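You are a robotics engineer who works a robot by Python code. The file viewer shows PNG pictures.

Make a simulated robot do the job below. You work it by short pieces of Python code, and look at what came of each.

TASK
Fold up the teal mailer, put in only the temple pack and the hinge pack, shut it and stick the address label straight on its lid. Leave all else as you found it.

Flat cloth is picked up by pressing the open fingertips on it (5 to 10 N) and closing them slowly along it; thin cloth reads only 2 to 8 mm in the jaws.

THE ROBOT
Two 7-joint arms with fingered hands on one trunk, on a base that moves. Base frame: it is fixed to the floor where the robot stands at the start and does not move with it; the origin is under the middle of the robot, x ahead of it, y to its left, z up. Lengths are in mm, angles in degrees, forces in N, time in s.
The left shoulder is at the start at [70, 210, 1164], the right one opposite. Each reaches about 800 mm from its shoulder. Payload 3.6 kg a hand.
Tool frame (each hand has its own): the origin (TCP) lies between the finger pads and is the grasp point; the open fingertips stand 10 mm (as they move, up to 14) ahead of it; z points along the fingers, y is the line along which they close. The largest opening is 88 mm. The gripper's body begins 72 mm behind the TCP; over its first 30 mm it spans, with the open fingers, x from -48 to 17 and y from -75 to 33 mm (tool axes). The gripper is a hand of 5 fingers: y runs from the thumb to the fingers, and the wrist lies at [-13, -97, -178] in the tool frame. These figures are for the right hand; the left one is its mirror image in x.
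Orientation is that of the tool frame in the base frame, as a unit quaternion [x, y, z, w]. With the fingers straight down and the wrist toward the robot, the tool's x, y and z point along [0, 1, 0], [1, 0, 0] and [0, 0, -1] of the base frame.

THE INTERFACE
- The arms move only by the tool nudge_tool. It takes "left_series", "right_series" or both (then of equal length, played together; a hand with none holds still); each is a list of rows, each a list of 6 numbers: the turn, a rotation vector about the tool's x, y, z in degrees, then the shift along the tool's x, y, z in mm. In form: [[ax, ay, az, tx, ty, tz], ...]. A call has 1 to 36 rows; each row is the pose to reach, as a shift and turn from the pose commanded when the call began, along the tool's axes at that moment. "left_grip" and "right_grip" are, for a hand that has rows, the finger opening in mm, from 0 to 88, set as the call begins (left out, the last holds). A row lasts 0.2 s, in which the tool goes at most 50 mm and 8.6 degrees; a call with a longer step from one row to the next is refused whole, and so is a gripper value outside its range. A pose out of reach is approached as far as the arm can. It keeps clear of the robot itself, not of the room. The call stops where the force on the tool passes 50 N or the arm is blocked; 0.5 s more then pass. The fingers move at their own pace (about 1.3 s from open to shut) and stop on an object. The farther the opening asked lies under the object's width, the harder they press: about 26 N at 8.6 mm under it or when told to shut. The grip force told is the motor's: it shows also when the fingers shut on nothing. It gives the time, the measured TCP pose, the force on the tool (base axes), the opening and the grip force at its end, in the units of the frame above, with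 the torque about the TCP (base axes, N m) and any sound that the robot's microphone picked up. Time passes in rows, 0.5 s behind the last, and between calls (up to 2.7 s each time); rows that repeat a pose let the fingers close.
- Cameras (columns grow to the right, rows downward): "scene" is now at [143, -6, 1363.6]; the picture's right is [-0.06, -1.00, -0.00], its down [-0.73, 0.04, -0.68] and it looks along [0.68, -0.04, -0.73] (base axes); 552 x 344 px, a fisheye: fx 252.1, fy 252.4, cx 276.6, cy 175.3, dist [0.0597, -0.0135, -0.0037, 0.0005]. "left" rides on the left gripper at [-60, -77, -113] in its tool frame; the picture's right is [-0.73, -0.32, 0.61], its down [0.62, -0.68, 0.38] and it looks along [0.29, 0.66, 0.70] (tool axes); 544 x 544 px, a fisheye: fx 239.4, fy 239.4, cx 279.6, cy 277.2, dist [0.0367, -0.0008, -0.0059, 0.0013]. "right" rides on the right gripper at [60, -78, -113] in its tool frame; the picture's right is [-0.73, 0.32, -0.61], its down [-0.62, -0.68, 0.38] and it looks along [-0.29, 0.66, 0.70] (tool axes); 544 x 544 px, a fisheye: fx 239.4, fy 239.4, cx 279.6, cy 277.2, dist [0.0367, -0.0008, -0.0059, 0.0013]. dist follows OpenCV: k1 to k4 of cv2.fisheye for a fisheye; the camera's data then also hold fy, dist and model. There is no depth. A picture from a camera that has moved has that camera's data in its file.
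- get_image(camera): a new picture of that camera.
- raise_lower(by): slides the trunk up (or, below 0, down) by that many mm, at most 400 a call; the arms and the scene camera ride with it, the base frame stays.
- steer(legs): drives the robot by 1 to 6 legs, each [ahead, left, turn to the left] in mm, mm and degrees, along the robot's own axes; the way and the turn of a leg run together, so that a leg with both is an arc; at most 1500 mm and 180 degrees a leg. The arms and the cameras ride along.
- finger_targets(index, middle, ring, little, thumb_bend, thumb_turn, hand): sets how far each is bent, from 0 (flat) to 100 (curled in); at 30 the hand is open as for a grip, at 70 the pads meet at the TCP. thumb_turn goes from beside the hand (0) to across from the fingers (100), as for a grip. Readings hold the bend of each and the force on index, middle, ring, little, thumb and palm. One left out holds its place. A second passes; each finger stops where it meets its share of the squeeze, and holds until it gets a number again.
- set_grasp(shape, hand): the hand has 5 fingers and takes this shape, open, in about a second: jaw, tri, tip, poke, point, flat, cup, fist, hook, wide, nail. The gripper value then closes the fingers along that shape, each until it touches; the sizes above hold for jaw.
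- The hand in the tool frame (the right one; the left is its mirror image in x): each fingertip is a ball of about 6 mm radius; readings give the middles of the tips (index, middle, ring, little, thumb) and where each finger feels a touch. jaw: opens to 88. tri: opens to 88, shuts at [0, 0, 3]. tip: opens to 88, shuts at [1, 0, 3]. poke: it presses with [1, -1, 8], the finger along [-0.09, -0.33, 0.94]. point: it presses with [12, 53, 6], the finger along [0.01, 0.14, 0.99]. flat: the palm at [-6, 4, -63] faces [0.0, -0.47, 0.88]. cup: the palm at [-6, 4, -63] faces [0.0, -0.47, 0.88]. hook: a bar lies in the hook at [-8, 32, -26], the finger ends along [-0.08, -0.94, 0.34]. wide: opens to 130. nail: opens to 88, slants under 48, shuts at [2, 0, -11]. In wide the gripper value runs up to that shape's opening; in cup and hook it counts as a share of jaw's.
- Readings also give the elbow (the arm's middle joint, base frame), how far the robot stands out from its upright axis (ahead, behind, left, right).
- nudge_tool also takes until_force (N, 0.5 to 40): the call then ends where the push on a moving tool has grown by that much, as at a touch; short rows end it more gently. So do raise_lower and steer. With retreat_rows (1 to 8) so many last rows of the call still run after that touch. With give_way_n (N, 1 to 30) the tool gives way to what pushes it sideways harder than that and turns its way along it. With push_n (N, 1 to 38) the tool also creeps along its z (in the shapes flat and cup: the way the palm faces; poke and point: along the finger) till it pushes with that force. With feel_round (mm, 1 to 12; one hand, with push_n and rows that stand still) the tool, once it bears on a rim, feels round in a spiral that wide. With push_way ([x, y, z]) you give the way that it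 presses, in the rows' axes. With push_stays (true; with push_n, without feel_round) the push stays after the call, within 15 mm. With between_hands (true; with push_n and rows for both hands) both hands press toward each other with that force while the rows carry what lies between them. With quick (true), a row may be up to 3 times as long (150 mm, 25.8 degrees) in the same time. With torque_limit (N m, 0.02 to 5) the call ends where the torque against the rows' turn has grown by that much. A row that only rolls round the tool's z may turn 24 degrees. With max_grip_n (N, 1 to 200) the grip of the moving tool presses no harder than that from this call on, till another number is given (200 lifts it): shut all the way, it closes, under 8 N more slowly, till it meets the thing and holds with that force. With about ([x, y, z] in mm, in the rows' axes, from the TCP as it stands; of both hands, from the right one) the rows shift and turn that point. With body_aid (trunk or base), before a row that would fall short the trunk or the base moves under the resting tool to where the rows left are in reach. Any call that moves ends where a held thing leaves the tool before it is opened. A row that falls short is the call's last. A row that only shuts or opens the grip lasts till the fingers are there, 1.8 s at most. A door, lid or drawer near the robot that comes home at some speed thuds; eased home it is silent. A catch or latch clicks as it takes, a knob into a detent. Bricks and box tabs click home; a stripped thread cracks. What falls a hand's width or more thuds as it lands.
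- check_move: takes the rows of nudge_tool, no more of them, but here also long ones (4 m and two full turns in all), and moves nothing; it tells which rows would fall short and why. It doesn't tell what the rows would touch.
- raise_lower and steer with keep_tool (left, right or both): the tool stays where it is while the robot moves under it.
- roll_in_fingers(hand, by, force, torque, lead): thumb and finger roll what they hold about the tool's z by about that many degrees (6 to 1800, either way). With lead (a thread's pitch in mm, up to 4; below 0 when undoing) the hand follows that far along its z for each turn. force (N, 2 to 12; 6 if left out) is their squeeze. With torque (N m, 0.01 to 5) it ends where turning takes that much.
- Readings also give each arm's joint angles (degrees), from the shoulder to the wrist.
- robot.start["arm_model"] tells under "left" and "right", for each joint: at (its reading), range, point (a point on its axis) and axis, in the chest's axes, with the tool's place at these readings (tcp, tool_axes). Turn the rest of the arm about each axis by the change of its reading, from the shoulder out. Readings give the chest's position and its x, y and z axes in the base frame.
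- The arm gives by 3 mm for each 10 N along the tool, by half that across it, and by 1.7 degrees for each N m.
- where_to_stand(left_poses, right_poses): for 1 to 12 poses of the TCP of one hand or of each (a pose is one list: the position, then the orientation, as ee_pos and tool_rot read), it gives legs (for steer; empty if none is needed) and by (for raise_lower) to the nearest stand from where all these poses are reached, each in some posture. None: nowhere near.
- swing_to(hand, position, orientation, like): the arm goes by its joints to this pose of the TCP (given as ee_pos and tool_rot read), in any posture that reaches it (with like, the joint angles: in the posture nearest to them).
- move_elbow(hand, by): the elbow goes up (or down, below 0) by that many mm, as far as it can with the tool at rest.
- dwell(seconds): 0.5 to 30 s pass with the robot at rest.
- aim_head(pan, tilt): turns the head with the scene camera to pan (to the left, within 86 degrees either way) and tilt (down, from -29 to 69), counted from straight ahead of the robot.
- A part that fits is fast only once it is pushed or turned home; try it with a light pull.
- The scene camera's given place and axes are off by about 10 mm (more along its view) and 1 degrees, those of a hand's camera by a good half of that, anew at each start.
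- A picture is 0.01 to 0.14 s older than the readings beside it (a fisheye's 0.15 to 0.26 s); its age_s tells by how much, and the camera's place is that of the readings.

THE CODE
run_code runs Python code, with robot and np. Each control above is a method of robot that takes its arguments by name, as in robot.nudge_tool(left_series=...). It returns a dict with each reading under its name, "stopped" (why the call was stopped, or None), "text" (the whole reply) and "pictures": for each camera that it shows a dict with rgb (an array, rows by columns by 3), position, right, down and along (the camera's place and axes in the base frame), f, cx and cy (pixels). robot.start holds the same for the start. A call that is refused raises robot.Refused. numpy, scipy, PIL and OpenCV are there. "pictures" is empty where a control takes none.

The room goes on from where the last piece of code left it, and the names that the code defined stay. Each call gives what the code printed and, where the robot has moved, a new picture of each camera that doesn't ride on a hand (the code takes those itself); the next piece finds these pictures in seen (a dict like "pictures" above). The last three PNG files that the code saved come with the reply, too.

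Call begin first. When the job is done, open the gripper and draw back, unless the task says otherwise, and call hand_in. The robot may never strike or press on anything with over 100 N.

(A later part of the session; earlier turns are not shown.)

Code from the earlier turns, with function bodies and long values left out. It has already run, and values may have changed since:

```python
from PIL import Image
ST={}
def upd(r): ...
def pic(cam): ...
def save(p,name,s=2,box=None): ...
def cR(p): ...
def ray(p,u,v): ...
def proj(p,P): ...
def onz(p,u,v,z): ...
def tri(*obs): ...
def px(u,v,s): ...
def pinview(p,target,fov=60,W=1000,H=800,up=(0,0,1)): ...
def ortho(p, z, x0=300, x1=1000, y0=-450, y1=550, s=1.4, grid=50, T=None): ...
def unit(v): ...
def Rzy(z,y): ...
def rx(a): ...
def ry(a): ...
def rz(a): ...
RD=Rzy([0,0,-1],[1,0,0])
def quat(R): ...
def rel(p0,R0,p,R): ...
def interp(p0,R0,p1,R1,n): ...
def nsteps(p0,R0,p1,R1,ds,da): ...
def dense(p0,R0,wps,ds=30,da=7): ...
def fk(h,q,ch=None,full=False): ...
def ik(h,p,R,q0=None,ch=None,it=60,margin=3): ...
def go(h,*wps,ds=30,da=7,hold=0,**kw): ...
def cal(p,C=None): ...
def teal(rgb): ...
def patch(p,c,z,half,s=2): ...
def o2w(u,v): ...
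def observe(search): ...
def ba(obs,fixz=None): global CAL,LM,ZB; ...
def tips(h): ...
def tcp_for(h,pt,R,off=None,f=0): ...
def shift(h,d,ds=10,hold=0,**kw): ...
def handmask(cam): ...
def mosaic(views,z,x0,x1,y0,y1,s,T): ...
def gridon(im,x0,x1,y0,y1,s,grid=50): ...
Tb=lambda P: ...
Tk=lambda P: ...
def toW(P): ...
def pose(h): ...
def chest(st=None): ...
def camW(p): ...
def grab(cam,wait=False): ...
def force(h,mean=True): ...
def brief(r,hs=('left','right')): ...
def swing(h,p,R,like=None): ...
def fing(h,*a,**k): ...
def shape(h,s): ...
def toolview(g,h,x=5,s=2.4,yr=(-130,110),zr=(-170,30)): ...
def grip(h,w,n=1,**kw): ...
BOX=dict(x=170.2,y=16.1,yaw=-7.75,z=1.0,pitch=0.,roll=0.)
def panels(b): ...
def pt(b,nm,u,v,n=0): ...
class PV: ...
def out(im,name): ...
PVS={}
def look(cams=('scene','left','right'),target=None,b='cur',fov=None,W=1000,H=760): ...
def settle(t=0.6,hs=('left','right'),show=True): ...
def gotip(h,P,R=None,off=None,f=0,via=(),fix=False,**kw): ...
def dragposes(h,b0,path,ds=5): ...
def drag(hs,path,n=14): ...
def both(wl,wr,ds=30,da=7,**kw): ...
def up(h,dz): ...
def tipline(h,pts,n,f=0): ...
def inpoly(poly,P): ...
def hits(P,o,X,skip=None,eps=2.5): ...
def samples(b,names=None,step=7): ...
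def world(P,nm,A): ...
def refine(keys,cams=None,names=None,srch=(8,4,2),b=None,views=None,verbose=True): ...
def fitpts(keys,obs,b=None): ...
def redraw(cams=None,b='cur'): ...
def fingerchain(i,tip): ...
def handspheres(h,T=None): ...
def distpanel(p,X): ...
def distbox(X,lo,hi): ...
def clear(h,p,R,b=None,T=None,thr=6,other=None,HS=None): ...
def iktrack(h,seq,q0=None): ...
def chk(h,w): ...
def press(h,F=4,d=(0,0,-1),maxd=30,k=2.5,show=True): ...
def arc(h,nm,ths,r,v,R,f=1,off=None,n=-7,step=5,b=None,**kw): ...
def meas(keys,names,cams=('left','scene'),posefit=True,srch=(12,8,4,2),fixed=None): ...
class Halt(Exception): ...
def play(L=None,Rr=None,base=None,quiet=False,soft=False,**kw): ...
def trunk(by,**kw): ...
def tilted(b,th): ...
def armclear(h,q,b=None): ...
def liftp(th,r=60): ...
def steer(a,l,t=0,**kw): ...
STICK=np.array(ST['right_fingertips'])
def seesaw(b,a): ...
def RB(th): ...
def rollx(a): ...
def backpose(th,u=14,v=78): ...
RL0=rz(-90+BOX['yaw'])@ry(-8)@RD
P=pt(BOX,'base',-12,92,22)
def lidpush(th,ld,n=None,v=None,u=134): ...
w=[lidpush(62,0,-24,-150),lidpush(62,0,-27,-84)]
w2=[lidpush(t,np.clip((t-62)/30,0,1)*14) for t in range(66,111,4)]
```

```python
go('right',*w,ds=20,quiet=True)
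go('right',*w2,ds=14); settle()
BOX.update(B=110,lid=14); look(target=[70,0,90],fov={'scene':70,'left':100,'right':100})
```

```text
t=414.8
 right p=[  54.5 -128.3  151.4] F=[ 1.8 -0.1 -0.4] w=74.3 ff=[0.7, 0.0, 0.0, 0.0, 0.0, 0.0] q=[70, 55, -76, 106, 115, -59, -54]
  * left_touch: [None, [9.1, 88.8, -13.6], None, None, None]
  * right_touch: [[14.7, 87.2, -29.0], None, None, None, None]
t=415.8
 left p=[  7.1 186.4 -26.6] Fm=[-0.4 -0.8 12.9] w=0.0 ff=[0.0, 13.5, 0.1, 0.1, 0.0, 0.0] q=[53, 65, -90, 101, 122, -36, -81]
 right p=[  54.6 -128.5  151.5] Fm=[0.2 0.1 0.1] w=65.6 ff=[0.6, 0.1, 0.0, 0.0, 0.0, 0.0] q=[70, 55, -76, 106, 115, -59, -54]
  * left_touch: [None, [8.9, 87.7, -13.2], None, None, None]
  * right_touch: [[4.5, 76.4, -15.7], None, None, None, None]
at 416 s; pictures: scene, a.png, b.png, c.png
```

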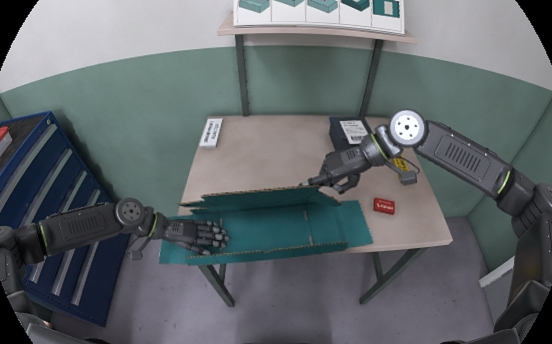

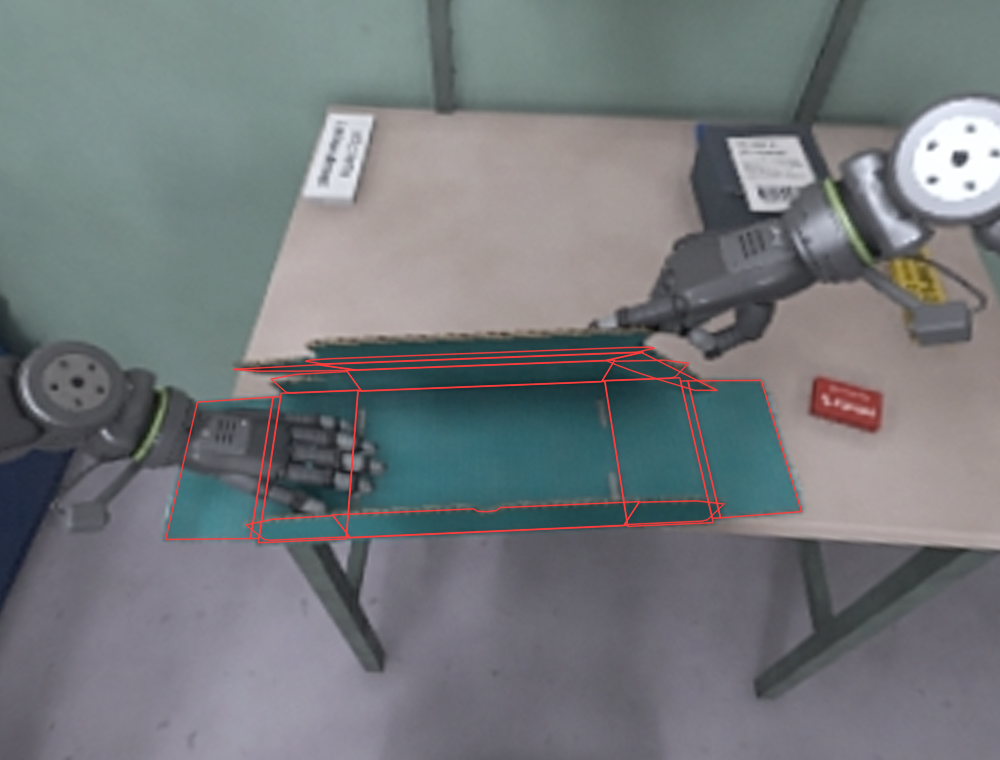

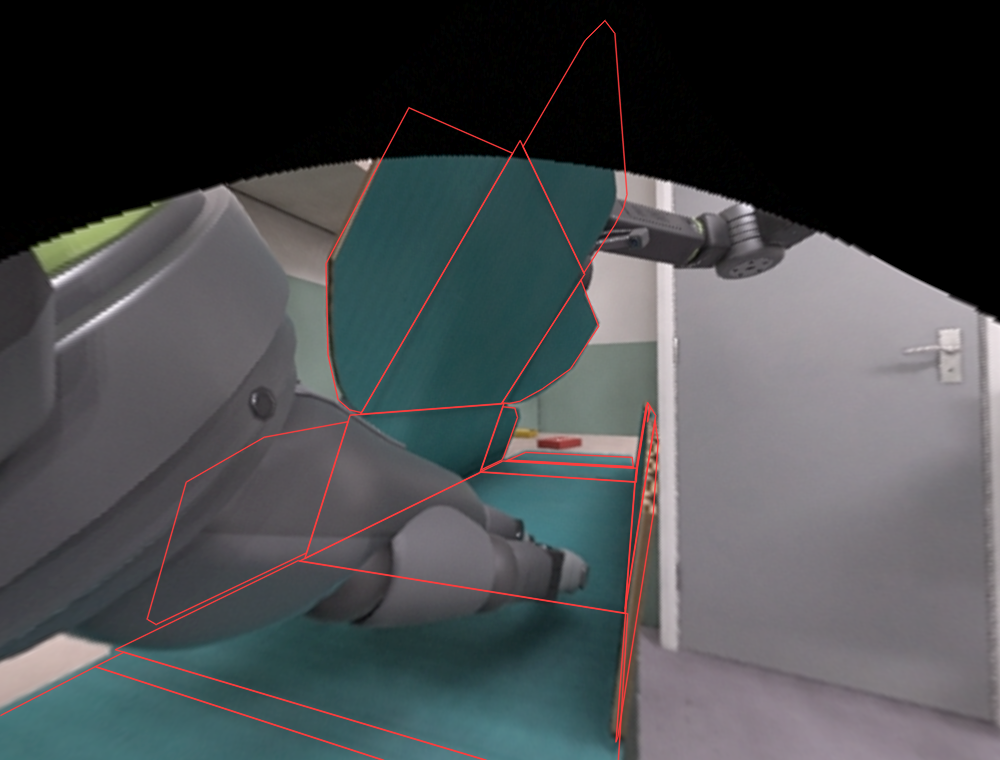

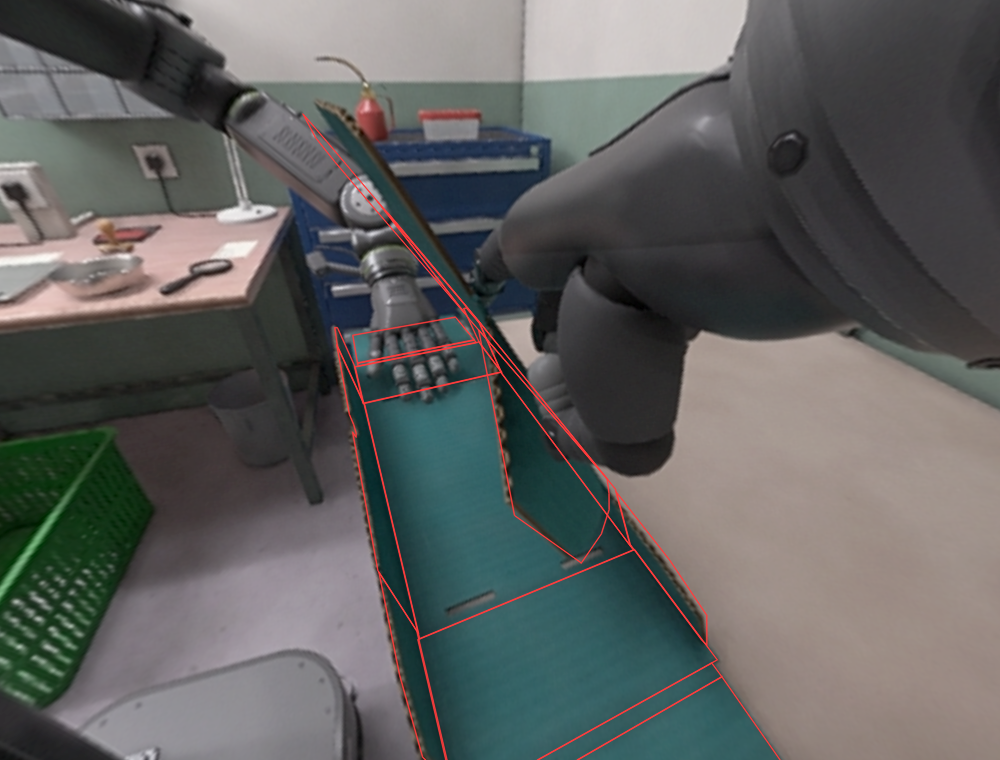

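```python
BOX.update(B=112,lid=9); refine('B lid',srch=(5,3),names=['B','BR','BL','lid','WL','tuck'])
go('right',*[lidpush(t,14) for t in (114,118,121,123)],ds=14,quiet=True); settle(hs=['right'])
BOX.update(B=125,lid=10); look(target=[70,0,90],fov={'scene':70,'left':100,'right':100}); refine('B lid',srch=(6,3),names=['B','BR','BL','lid','WL','tuck']); out(PVS['right'].draw(BOX),'d.png')
go('right',*[lidpush(t,np.clip((t-88)/35,0,1)*14,n=-8,v=-65) for t in range(118,76,-5)],ds=16,quiet=True); settle(hs=['right'])
BOX.update(B=88,lid=1); look(target=[70,0,90],fov={'scene':70,'left':100,'right':100}); refine('B lid',srch=(10,6,3),names=['B','BR','BL','lid','WL','tuck']); redraw(('left','right'))
out(np.array(Image.open('d.png')),'c.png')
```

```text
{'B': 113.5, 'lid': 6.8} n [245, 206, 108] med 0.79
t=418.4
 right p=[  16.1 -133.2  126.8] Fm=[0.3 0.1 0.7] w=67.3 ff=[0.7, 0.0, 0.0, 0.0, 0.0, 0.0] q=[65, 60, -77, 114, 111, -54, -54]
  * left_touch: [None, [8.5, 88.8, -13.5], None, None, None]
  * right_touch: [[9.1, 78.8, -16.0], None, None, None, None]
{'B': 125.0, 'lid': 8.9} n [197, 220, 61] med 0.5
t=422.8
 right p=[ 174.6 -111.   166.5] Fm=[-0.1 -0.1  0.3] w=68.6 ff=[0.1, 0.0, 0.0, 0.0, 0.1, 0.0] q=[76, 40, -76, 82, 112, -58, -50]
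  * left_touch: [None, [9.1, 88.2, -12.7], None, None, None]
{'B': 97.5, 'lid': -12.1} n [222, 131, 140] med 0.75
at 423 s; pictures: scene, a.png, b.png, c.png
```

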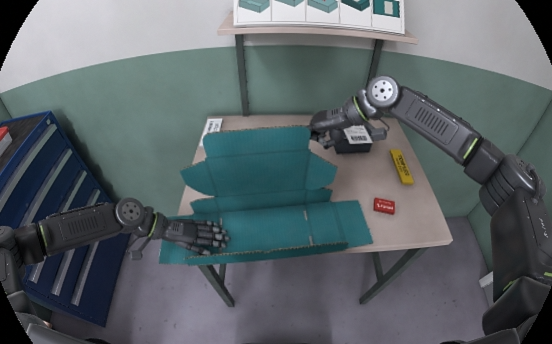

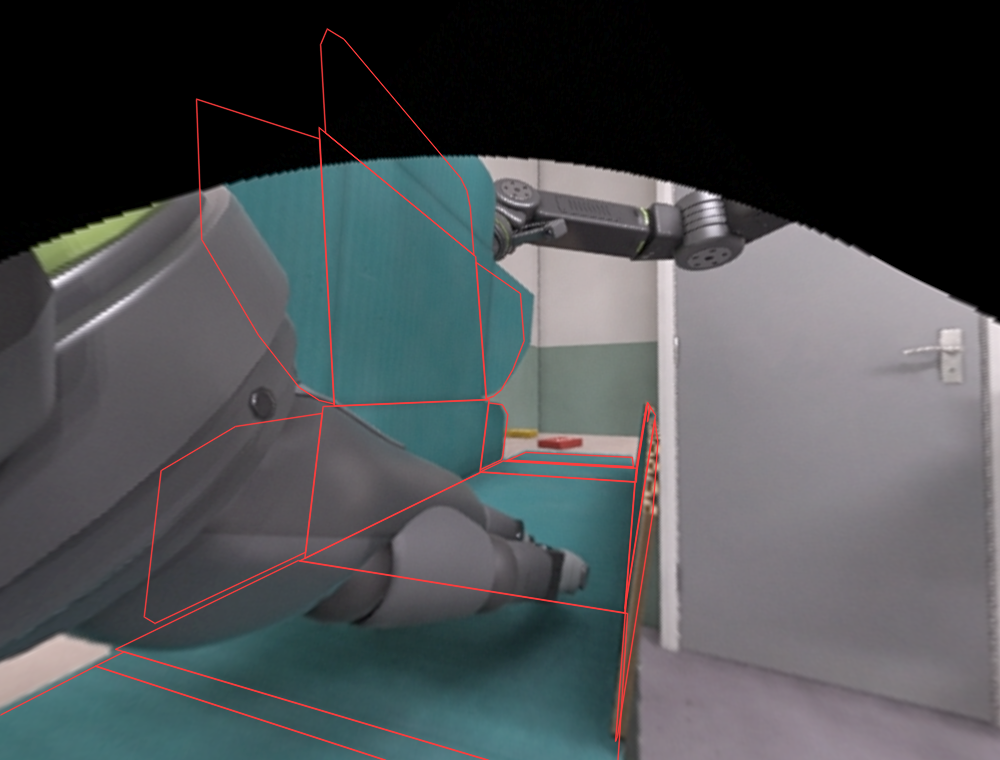

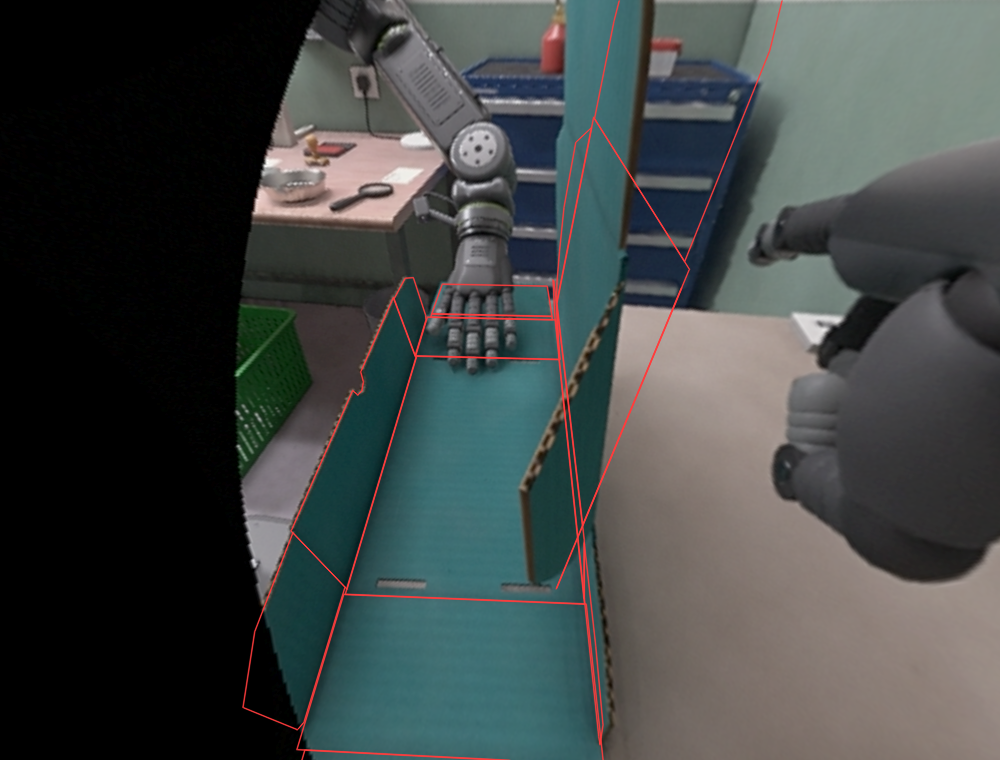

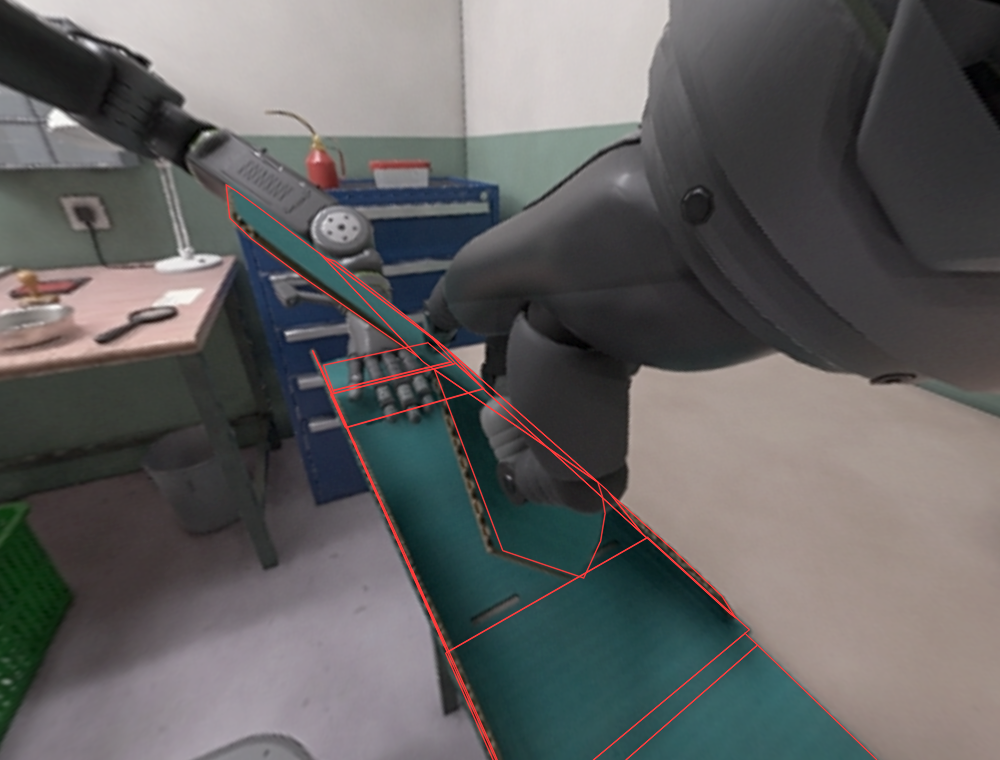

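```python
BOX.update(B=92,lid=1); refine('B lid',srch=(4,3,2),names=['B','BR','BL','lid','WL','tuck']); refine('WR',srch=(5,3),names=['WR']); redraw(('scene','right'))
```

```text
{'B': 95.4, 'lid': -1.8} n [341, 193, 192] med 0.73
{'WR': 26.1} n [42, 44, 19] med 0.5
at 423 s; pictures: a.png, b.png
```

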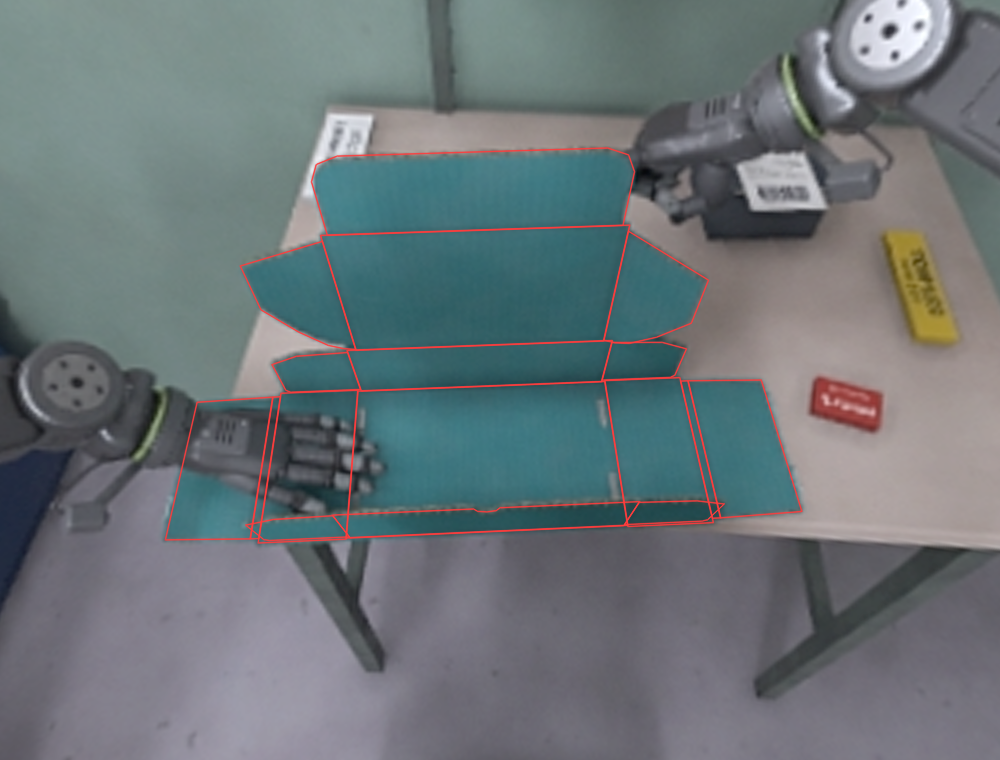

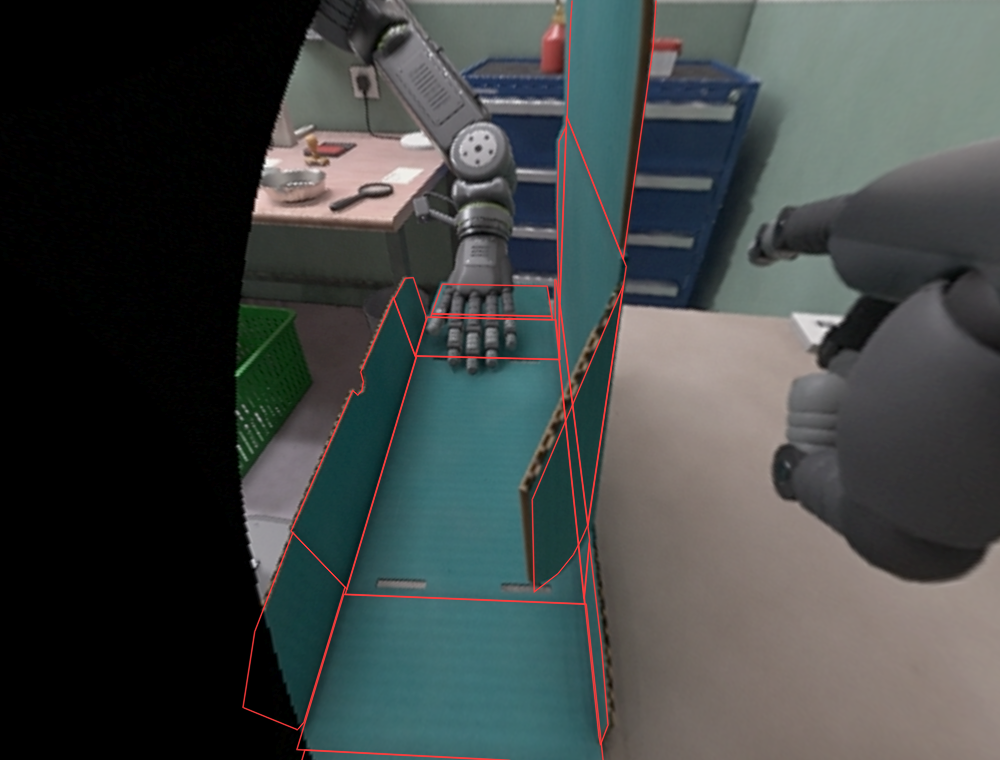

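```python
BOX.update(B=94.5,lid=0)
R=rz(BOX['yaw']+62)@ry(-10)@RD
def P_(b,u,v,n): return (pt(b,'tuck',u,v,n)-R@STICK[0],R)
p,R0=pose('right')
w=[(p+[10,-100,25],R0),P_(BOX,10,-190,70),P_(BOX,10,-70,35),P_(BOX,10,-70,9)]
print([c for c in [clear('right',*x) for x in dense(p,R0,w,ds=15)] if c]); 
w2=[P_(dict(BOX,B=t,lid=-1),10,-70,7.5) for t in (90,86,82,79)]
chk('right',dense(p,R0,w+w2,ds=40,da=15))
```

```text
[['tuck/idx3:2']]
every row is in reach
at 423 s; pictures: scene
```

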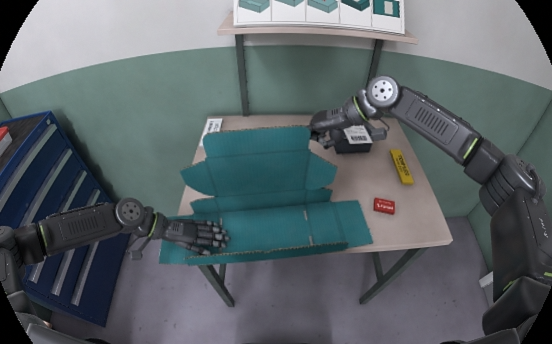

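```python
go('right',*w,ds=20,quiet=True); go('right',*w2,ds=8,quiet=True); settle(hs=['right'])
go('right',P_(dict(BOX,B=88),10,-70,10),P_(BOX,10,-80,50),ds=10,quiet=True); settle(show=False)
BOX.update(B=89,lid=0); look(target=[70,0,90],fov={'scene':70,'left':100,'right':100}); refine('B lid',srch=(5,3,2),names=['B','BR','BL','lid','WL','tuck']); redraw(('scene','left','right'))
```

```text
t=430.9
 right p=[ 151.2 -117.2  191. ] Fm=[-0.3 -0.3  0. ] w=68.3 ff=[0.2, 0.0, 0.1, 0.1, 0.1, 0.0] q=[75, 48, -74, 97, 99, -52, -26]
  * left_touch: [None, [8.9, 88.3, -14.0], None, None, None]
{'B': 83.4, 'lid': 8.0} n [218, 104, 175] med 0.75
at 435 s; pictures: scene, a.png, b.png, c.png
```

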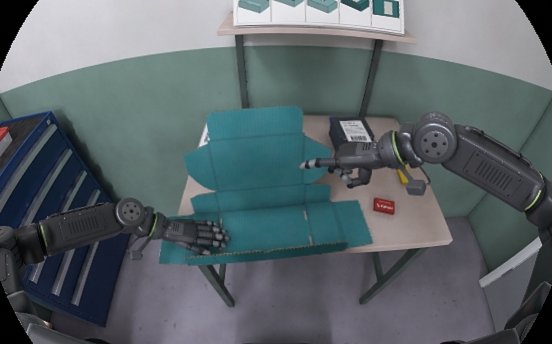

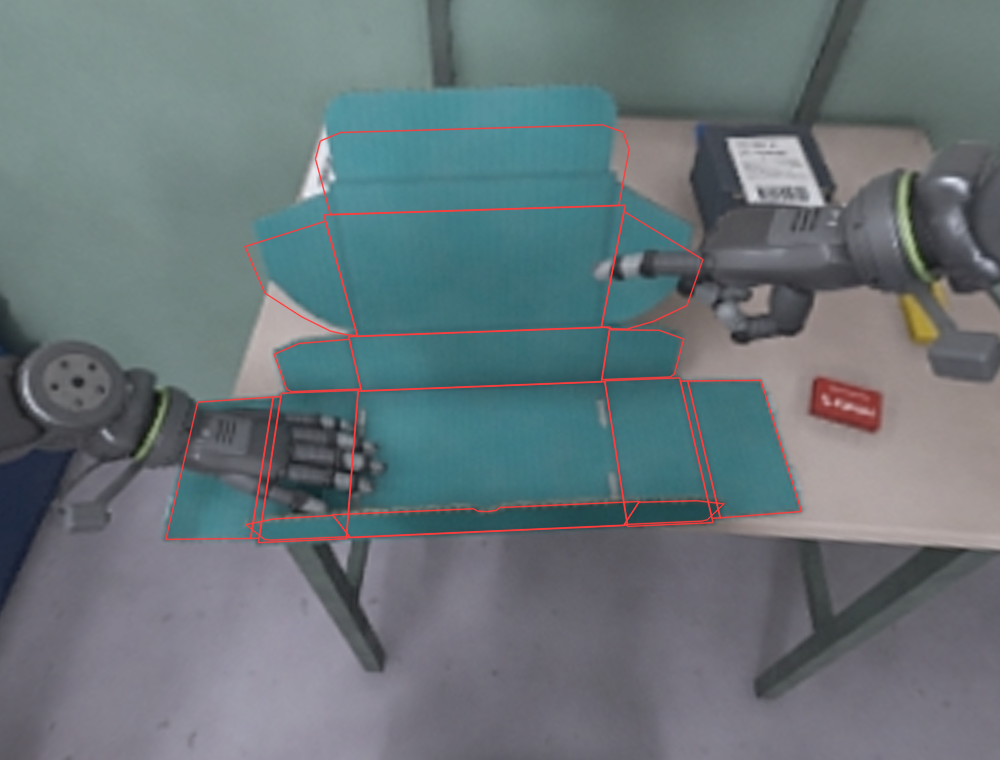

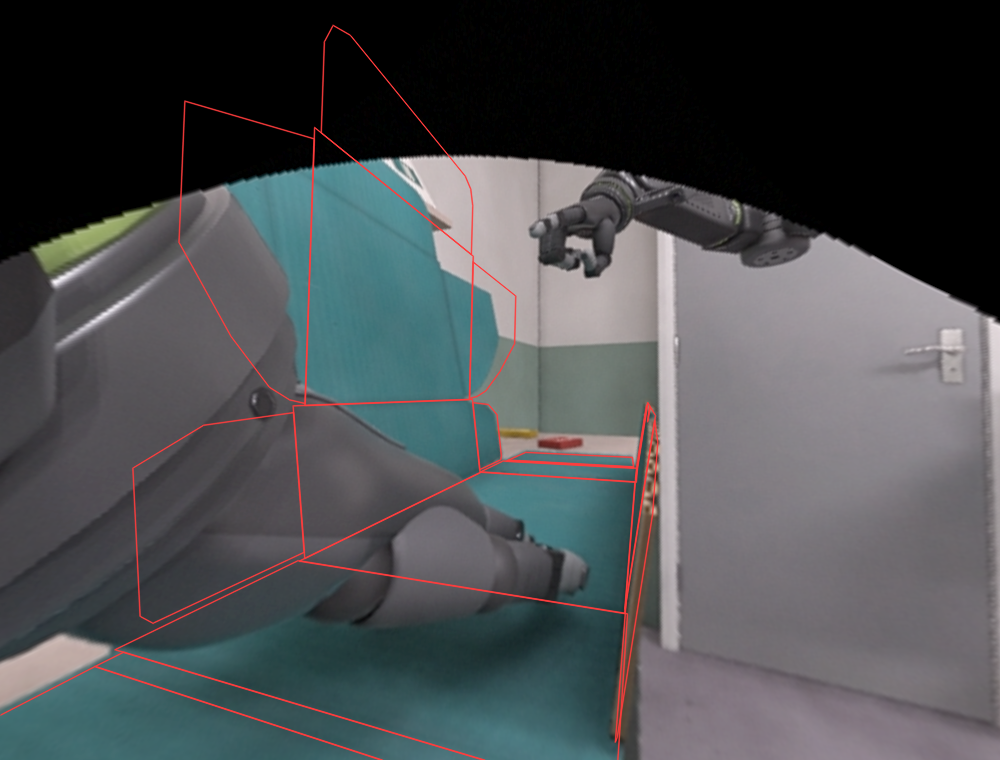

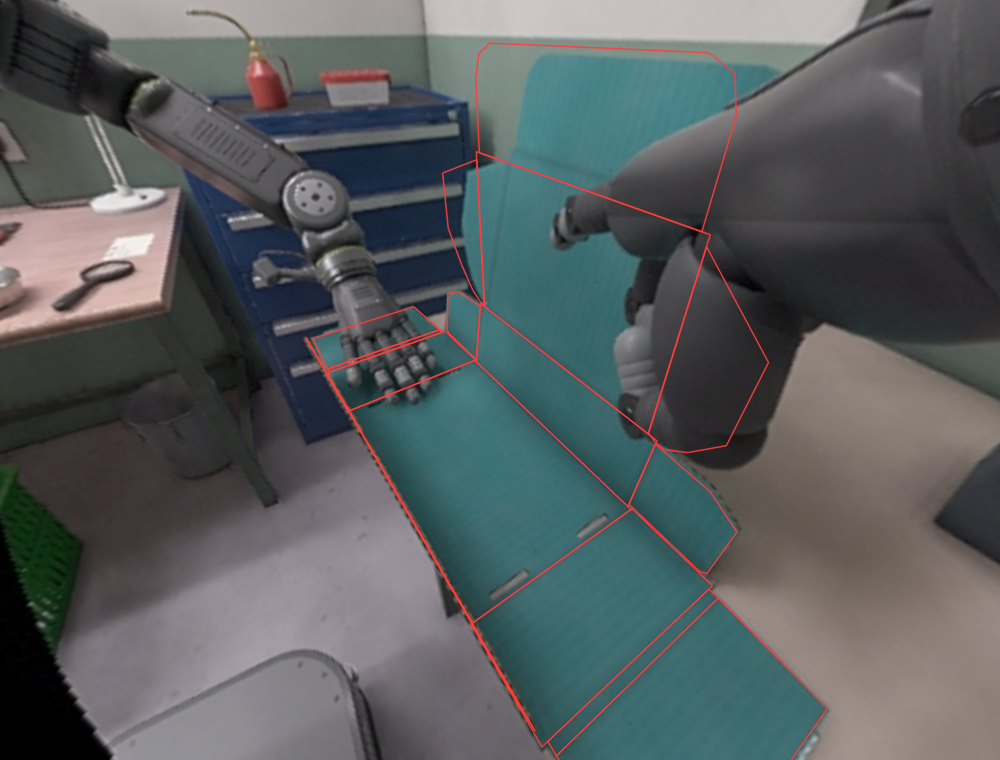

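```python
BOX.update(B=82,lid=0); refine('B lid',srch=(5,3,2),names=['B','BR','BL','lid','WL','tuck'])
R=rz(BOX['yaw']+45)@RD
def PF(th,n=-7.5,v=-50): return (pt(dict(BOX,F=th),'F',55,v,n)-R@STICK[0],R)
w=[(pt(BOX,'base',-110,-70,130)-R@STICK[0],R),PF(81,-25)]
print([c for c in [clear('right',*x) for x in dense(*pose('right'),w,ds=15)] if c]); chk('right',dense(*pose('right'),w,ds=40,da=15))
go('right',*w,ds=25,quiet=True); go('right',PF(91),ds=4); settle(hs=['right'])
BOX['F']=91; look(('left',),target=[20,0,40],fov=70); refine('F',cams=['left'],srch=(6,3,2),names=['F','FR']); out(PVS['left'].draw(BOX),'c.png')
go('right',PF(81,-25),ds=5,quiet=True); settle(show=False)
look(('left',),target=[20,0,40],fov=70); out(PVS['left'].draw(BOX),'b.png');  refine('F',cams=['left'],srch=(8,4,2),names=['F','FR']); redraw(['left'])
```

```text
{'B': 83.4, 'lid': -5.2} n [330, 181, 271] med 0.64
[]
right hand would fall short: row 4, 5, 6, 7, 8 (row 4: joint 4 at its end (1 is at the shoulder); short by 23.0 mm and 3.0 degrees; another posture of the arm reaches the last pose; with body_aid the robot looks for a place from which the rows are in reach)
t=436.1
 right p=[ -45.8 -141.4  133.8] F=[-0.2 -0.  -0.4] w=68.4 ff=[0.1, 0.0, 0.1, 0.0, 0.0, 0.0] q=[62, 72, -80, 144, 59, -48, 20]
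  * left_touch: [None, [9.4, 88.6, -12.9], None, None, None]
  * right hand out of reach, approached as far as the arm can: row 5 (row 5: joint 4 at its end (1 is at the shoulder); short by 8.0 mm and 1.0 degrees)
Traceback (most recent call last):
  File "code68", line 7, in <module>
    go('right',*w,ds=25,quiet=True); go('right',PF(91),ds=4); settle(hs=['right'])
    ~~^^^^^^^^^^^^^^^^^^^^^^^^^^^^^
  File "code7", line 32, in go
    return play(**{('L' if h=='left' else 'Rr'):s},**kw)
  File "code43", line 7, in play
    if bad and not soft: raise Halt('unexpected stop')
                         ^^^^^^^^^^^^^^^^^^^^^^^^^^^^^
Halt: unexpected stop
at 436 s; pictures: scene
```

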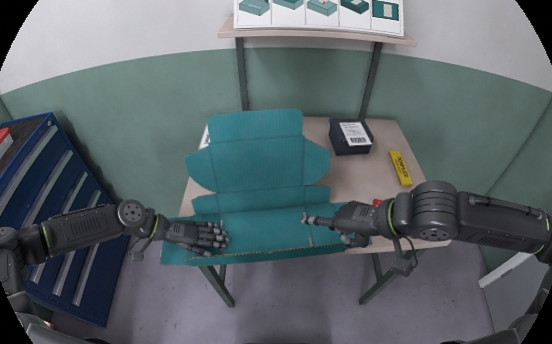

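```python
_play3=play
def play(L=None,Rr=None,base=None,quiet=False,soft=False,check=True,**kw):
    if check:
        seqs={h:list(s) for h,s in(('left',L),('right',Rr)) if s}; n=max(len(s) for s in seqs.values())
        if n>1:
            idx=sorted(set(np.round(np.linspace(0,n-1,min(n,36))).astype(int)))
            c=robot.check_move(**{h+'_series':[rel(*pose(h),*s[min(i,len(s)-1)]) for i in idx] for h,s in seqs.items()})
            if 'would fall short' in c['text']:
                print([l[:330] for l in c['text'].split('\n') if 'fall short' in l]); raise Halt('not in reach; nothing moved')
    return _play3(L=L,Rr=Rr,base=base,quiet=quiet,soft=soft,**kw)
R=rz(BOX['yaw']+68)@RD
def PF(th,n=-7.5,v=-50): return (pt(dict(BOX,F=th),'F',55,v,n)-R@STICK[0],R)
w=[(pt(BOX,'base',-70,-70,130)-R@STICK[0],R),(pt(BOX,'base',-108,-60,95)-R@STICK[0],R),PF(81,-22)]
print([c for c in [clear('right',*x) for x in dense(*pose('right'),w+[PF(81)],ds=15)] if c])
```

```text
[['FR/lit2:3', 'FR/ring1:5'], ['F/ring1:3', 'F/lit1:6', 'FR/lit1:-4', 'FR/ring1:3'], ['F/ring1:-4', 'F/mid1:-1', 'F/idx3:0', 'FR/ring1:-8', 'FR/lit2:-2', 'FR/mid1:2']]
at 436 s; pictures: none, as the robot has not moved
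```

```python
def earpose(h,nm,a,yaw,u=50,v=30,n=-7.5,b=None,tilt=0):
    b=b or BOX; R=rz(b['yaw']+yaw)@ry(tilt)@RD; off=STICK[0]*([1,1,1] if h=='right' else [-1,1,1])
    return (pt(dict(b,**{nm:a}),nm,u,v,n)-R@off,R)
BOX.update(F=81,B=82.5,lid=-2)
b=dict(BOX,F=88)
def yawFR(a): return 52+np.clip(a/110,0,1)*40
w=[(pose('right')[0]+[0,-90,0],pose('right')[1]),earpose('right','FR',0,52,n=-30,v=110),earpose('right','FR',0,52,n=-30)]
print([c for c in [clear('right',*x) for x in dense(*pose('right'),w,ds=15)] if c])
for a in (0,20,45,70,90,110,128):
    x=earpose('right','FR',a,yawFR(a),b=b); q,e,ea=ik('right',*x); print(a,clear('right',*x,dict(b,FR=a)),np.round(q),round(e))
chk('right',dense(*pose('right'),w,ds=40,da=15))
```

```text
[]
0 ['FR/idx3:0'] [ 38.  78. -77. 126.  64. -30.  -9.] 0
20 ['FR/idx3:1'] [ 43.  74. -77. 119.  81. -34. -29.] 0
45 ['FR/idx3:1'] [ 47.  67. -75. 110.  92. -42. -46.] 0
70 ['FR/idx3:1'] [ 51.  60. -76. 102.  98. -49. -57.] 0
90 ['FR/idx3:1'] [ 54.  55. -77.  97. 101. -54. -63.] 0
110 ['FR/idx3:1'] [ 58.  50. -80.  92. 104. -58. -69.] 0
128 ['FR/idx3:1'] [ 57.  49. -81.  95. 102. -57. -66.] 0
every row is in reach
at 436 s; pictures: scene
```

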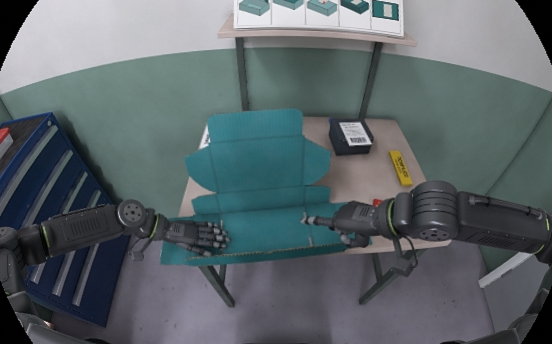

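```python
go('right',*w,ds=25,quiet=True)
go('right',*[earpose('right','FR',a,yawFR(a),b=b) for a in range(0,46,5)],ds=8,quiet=True); settle(hs=['right'])
go('right',*[earpose('right','FR',a,yawFR(a),b=b) for a in range(50,91,5)],ds=8,quiet=True); settle(hs=['right'])
BOX.update(F=88,FR=90); look(target=[30,-70,40],fov={'scene':55,'left':60,'right':90})
```

```text
t=442.8
 right p=[  11.4 -228.8   11.4] Fm=[-0.6 -1.   0.1] w=66.9 ff=[0.6, 0.0, 0.0, 0.0, 0.0, 0.0] q=[60, 68, -91, 111, 96, -38, -46]
  * left_touch: [None, [9.2, 87.9, -13.1], None, None, None]
  * right_touch: [[14.4, 86.1, -17.6], None, None, None, None]
t=446.9
 right p=[  49.8 -193.2   10.5] Fm=[-0.1 -5.7 -1.1] w=67.9 ff=[5.3, 0.1, 0.0, 0.0, 0.0, 0.0] q=[61, 56, -87, 98, 105, -50, -64]
  * left_touch: [None, [9.1, 87.3, -12.9], None, None, None]
  * right_touch: [[4.4, 87.8, -18.7], None, None, None, None]
at 447 s; pictures: scene, a.png, b.png, c.png
```

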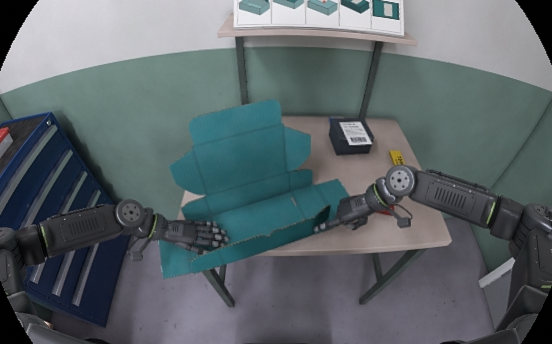

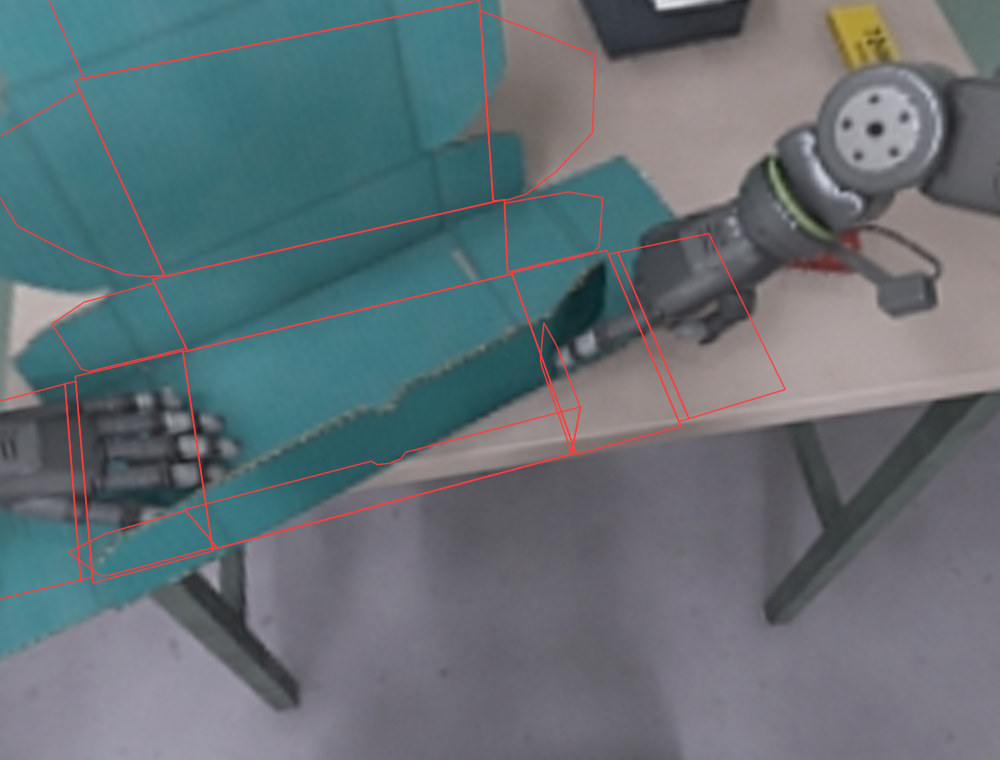

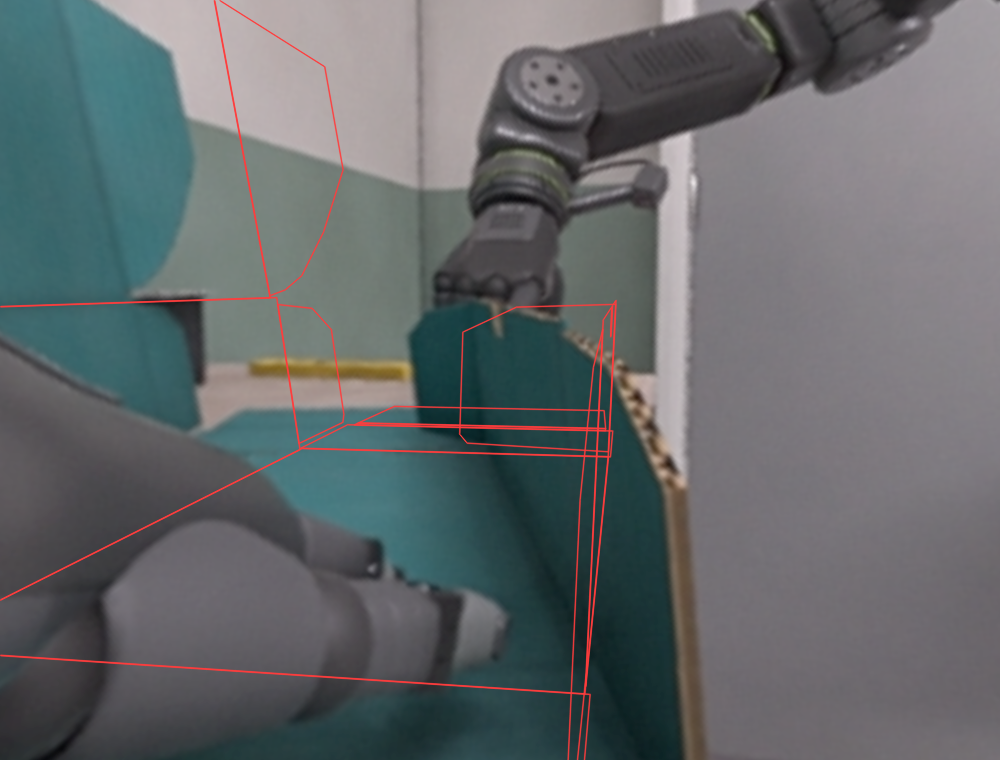

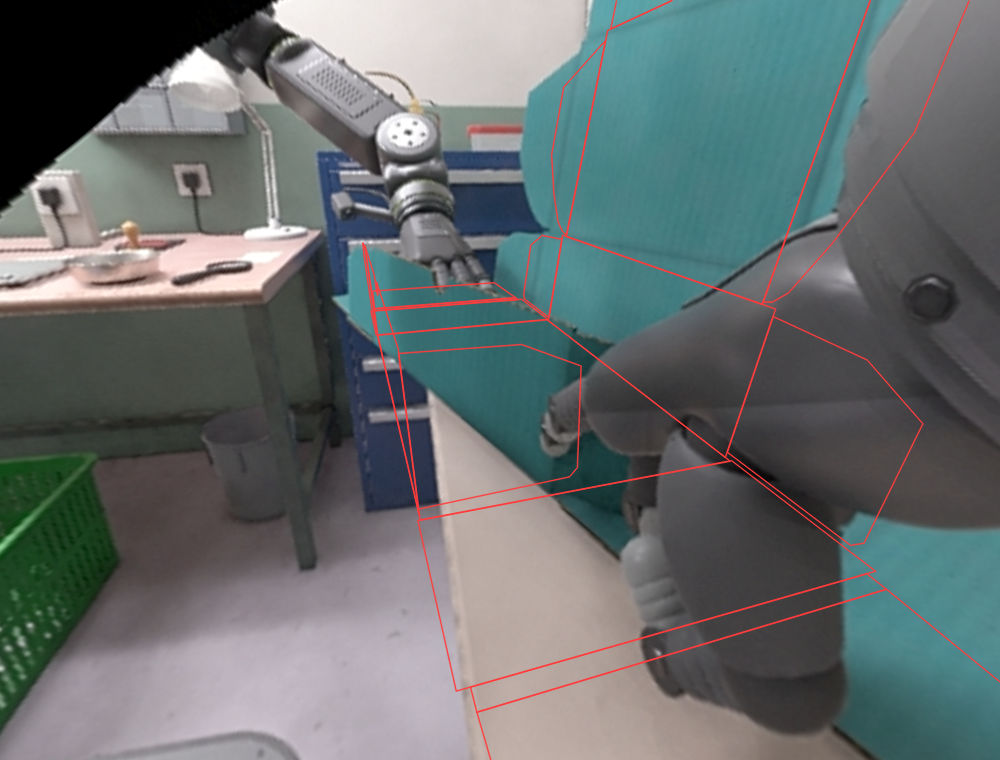

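```python
p,R=pose('right'); go('right',(p+[-15,-25,0],R),(p+[-30,-50,110],R),ds=15,quiet=True)
p,R=pose('left'); go('left',(p+[0,0,12],R),(p+[0,40,140],R),ds=15,quiet=True)
BOX.update(x=72,y=25,yaw=20,F=92,FR=15); look(target=[80,20,60],fov={'scene':70,'left':100,'right':100})
refine('x y yaw',srch=(16,10,5,2),names=['SL','SR','IL','IR','tuck','WL']); redraw(('scene','left','right'))
```

```text
{'x': 69.1, 'y': 25.5, 'yaw': 18.8} n [292, 143, 246] med 0.51
at 452 s; pictures: scene, a.png, b.png, c.png
```

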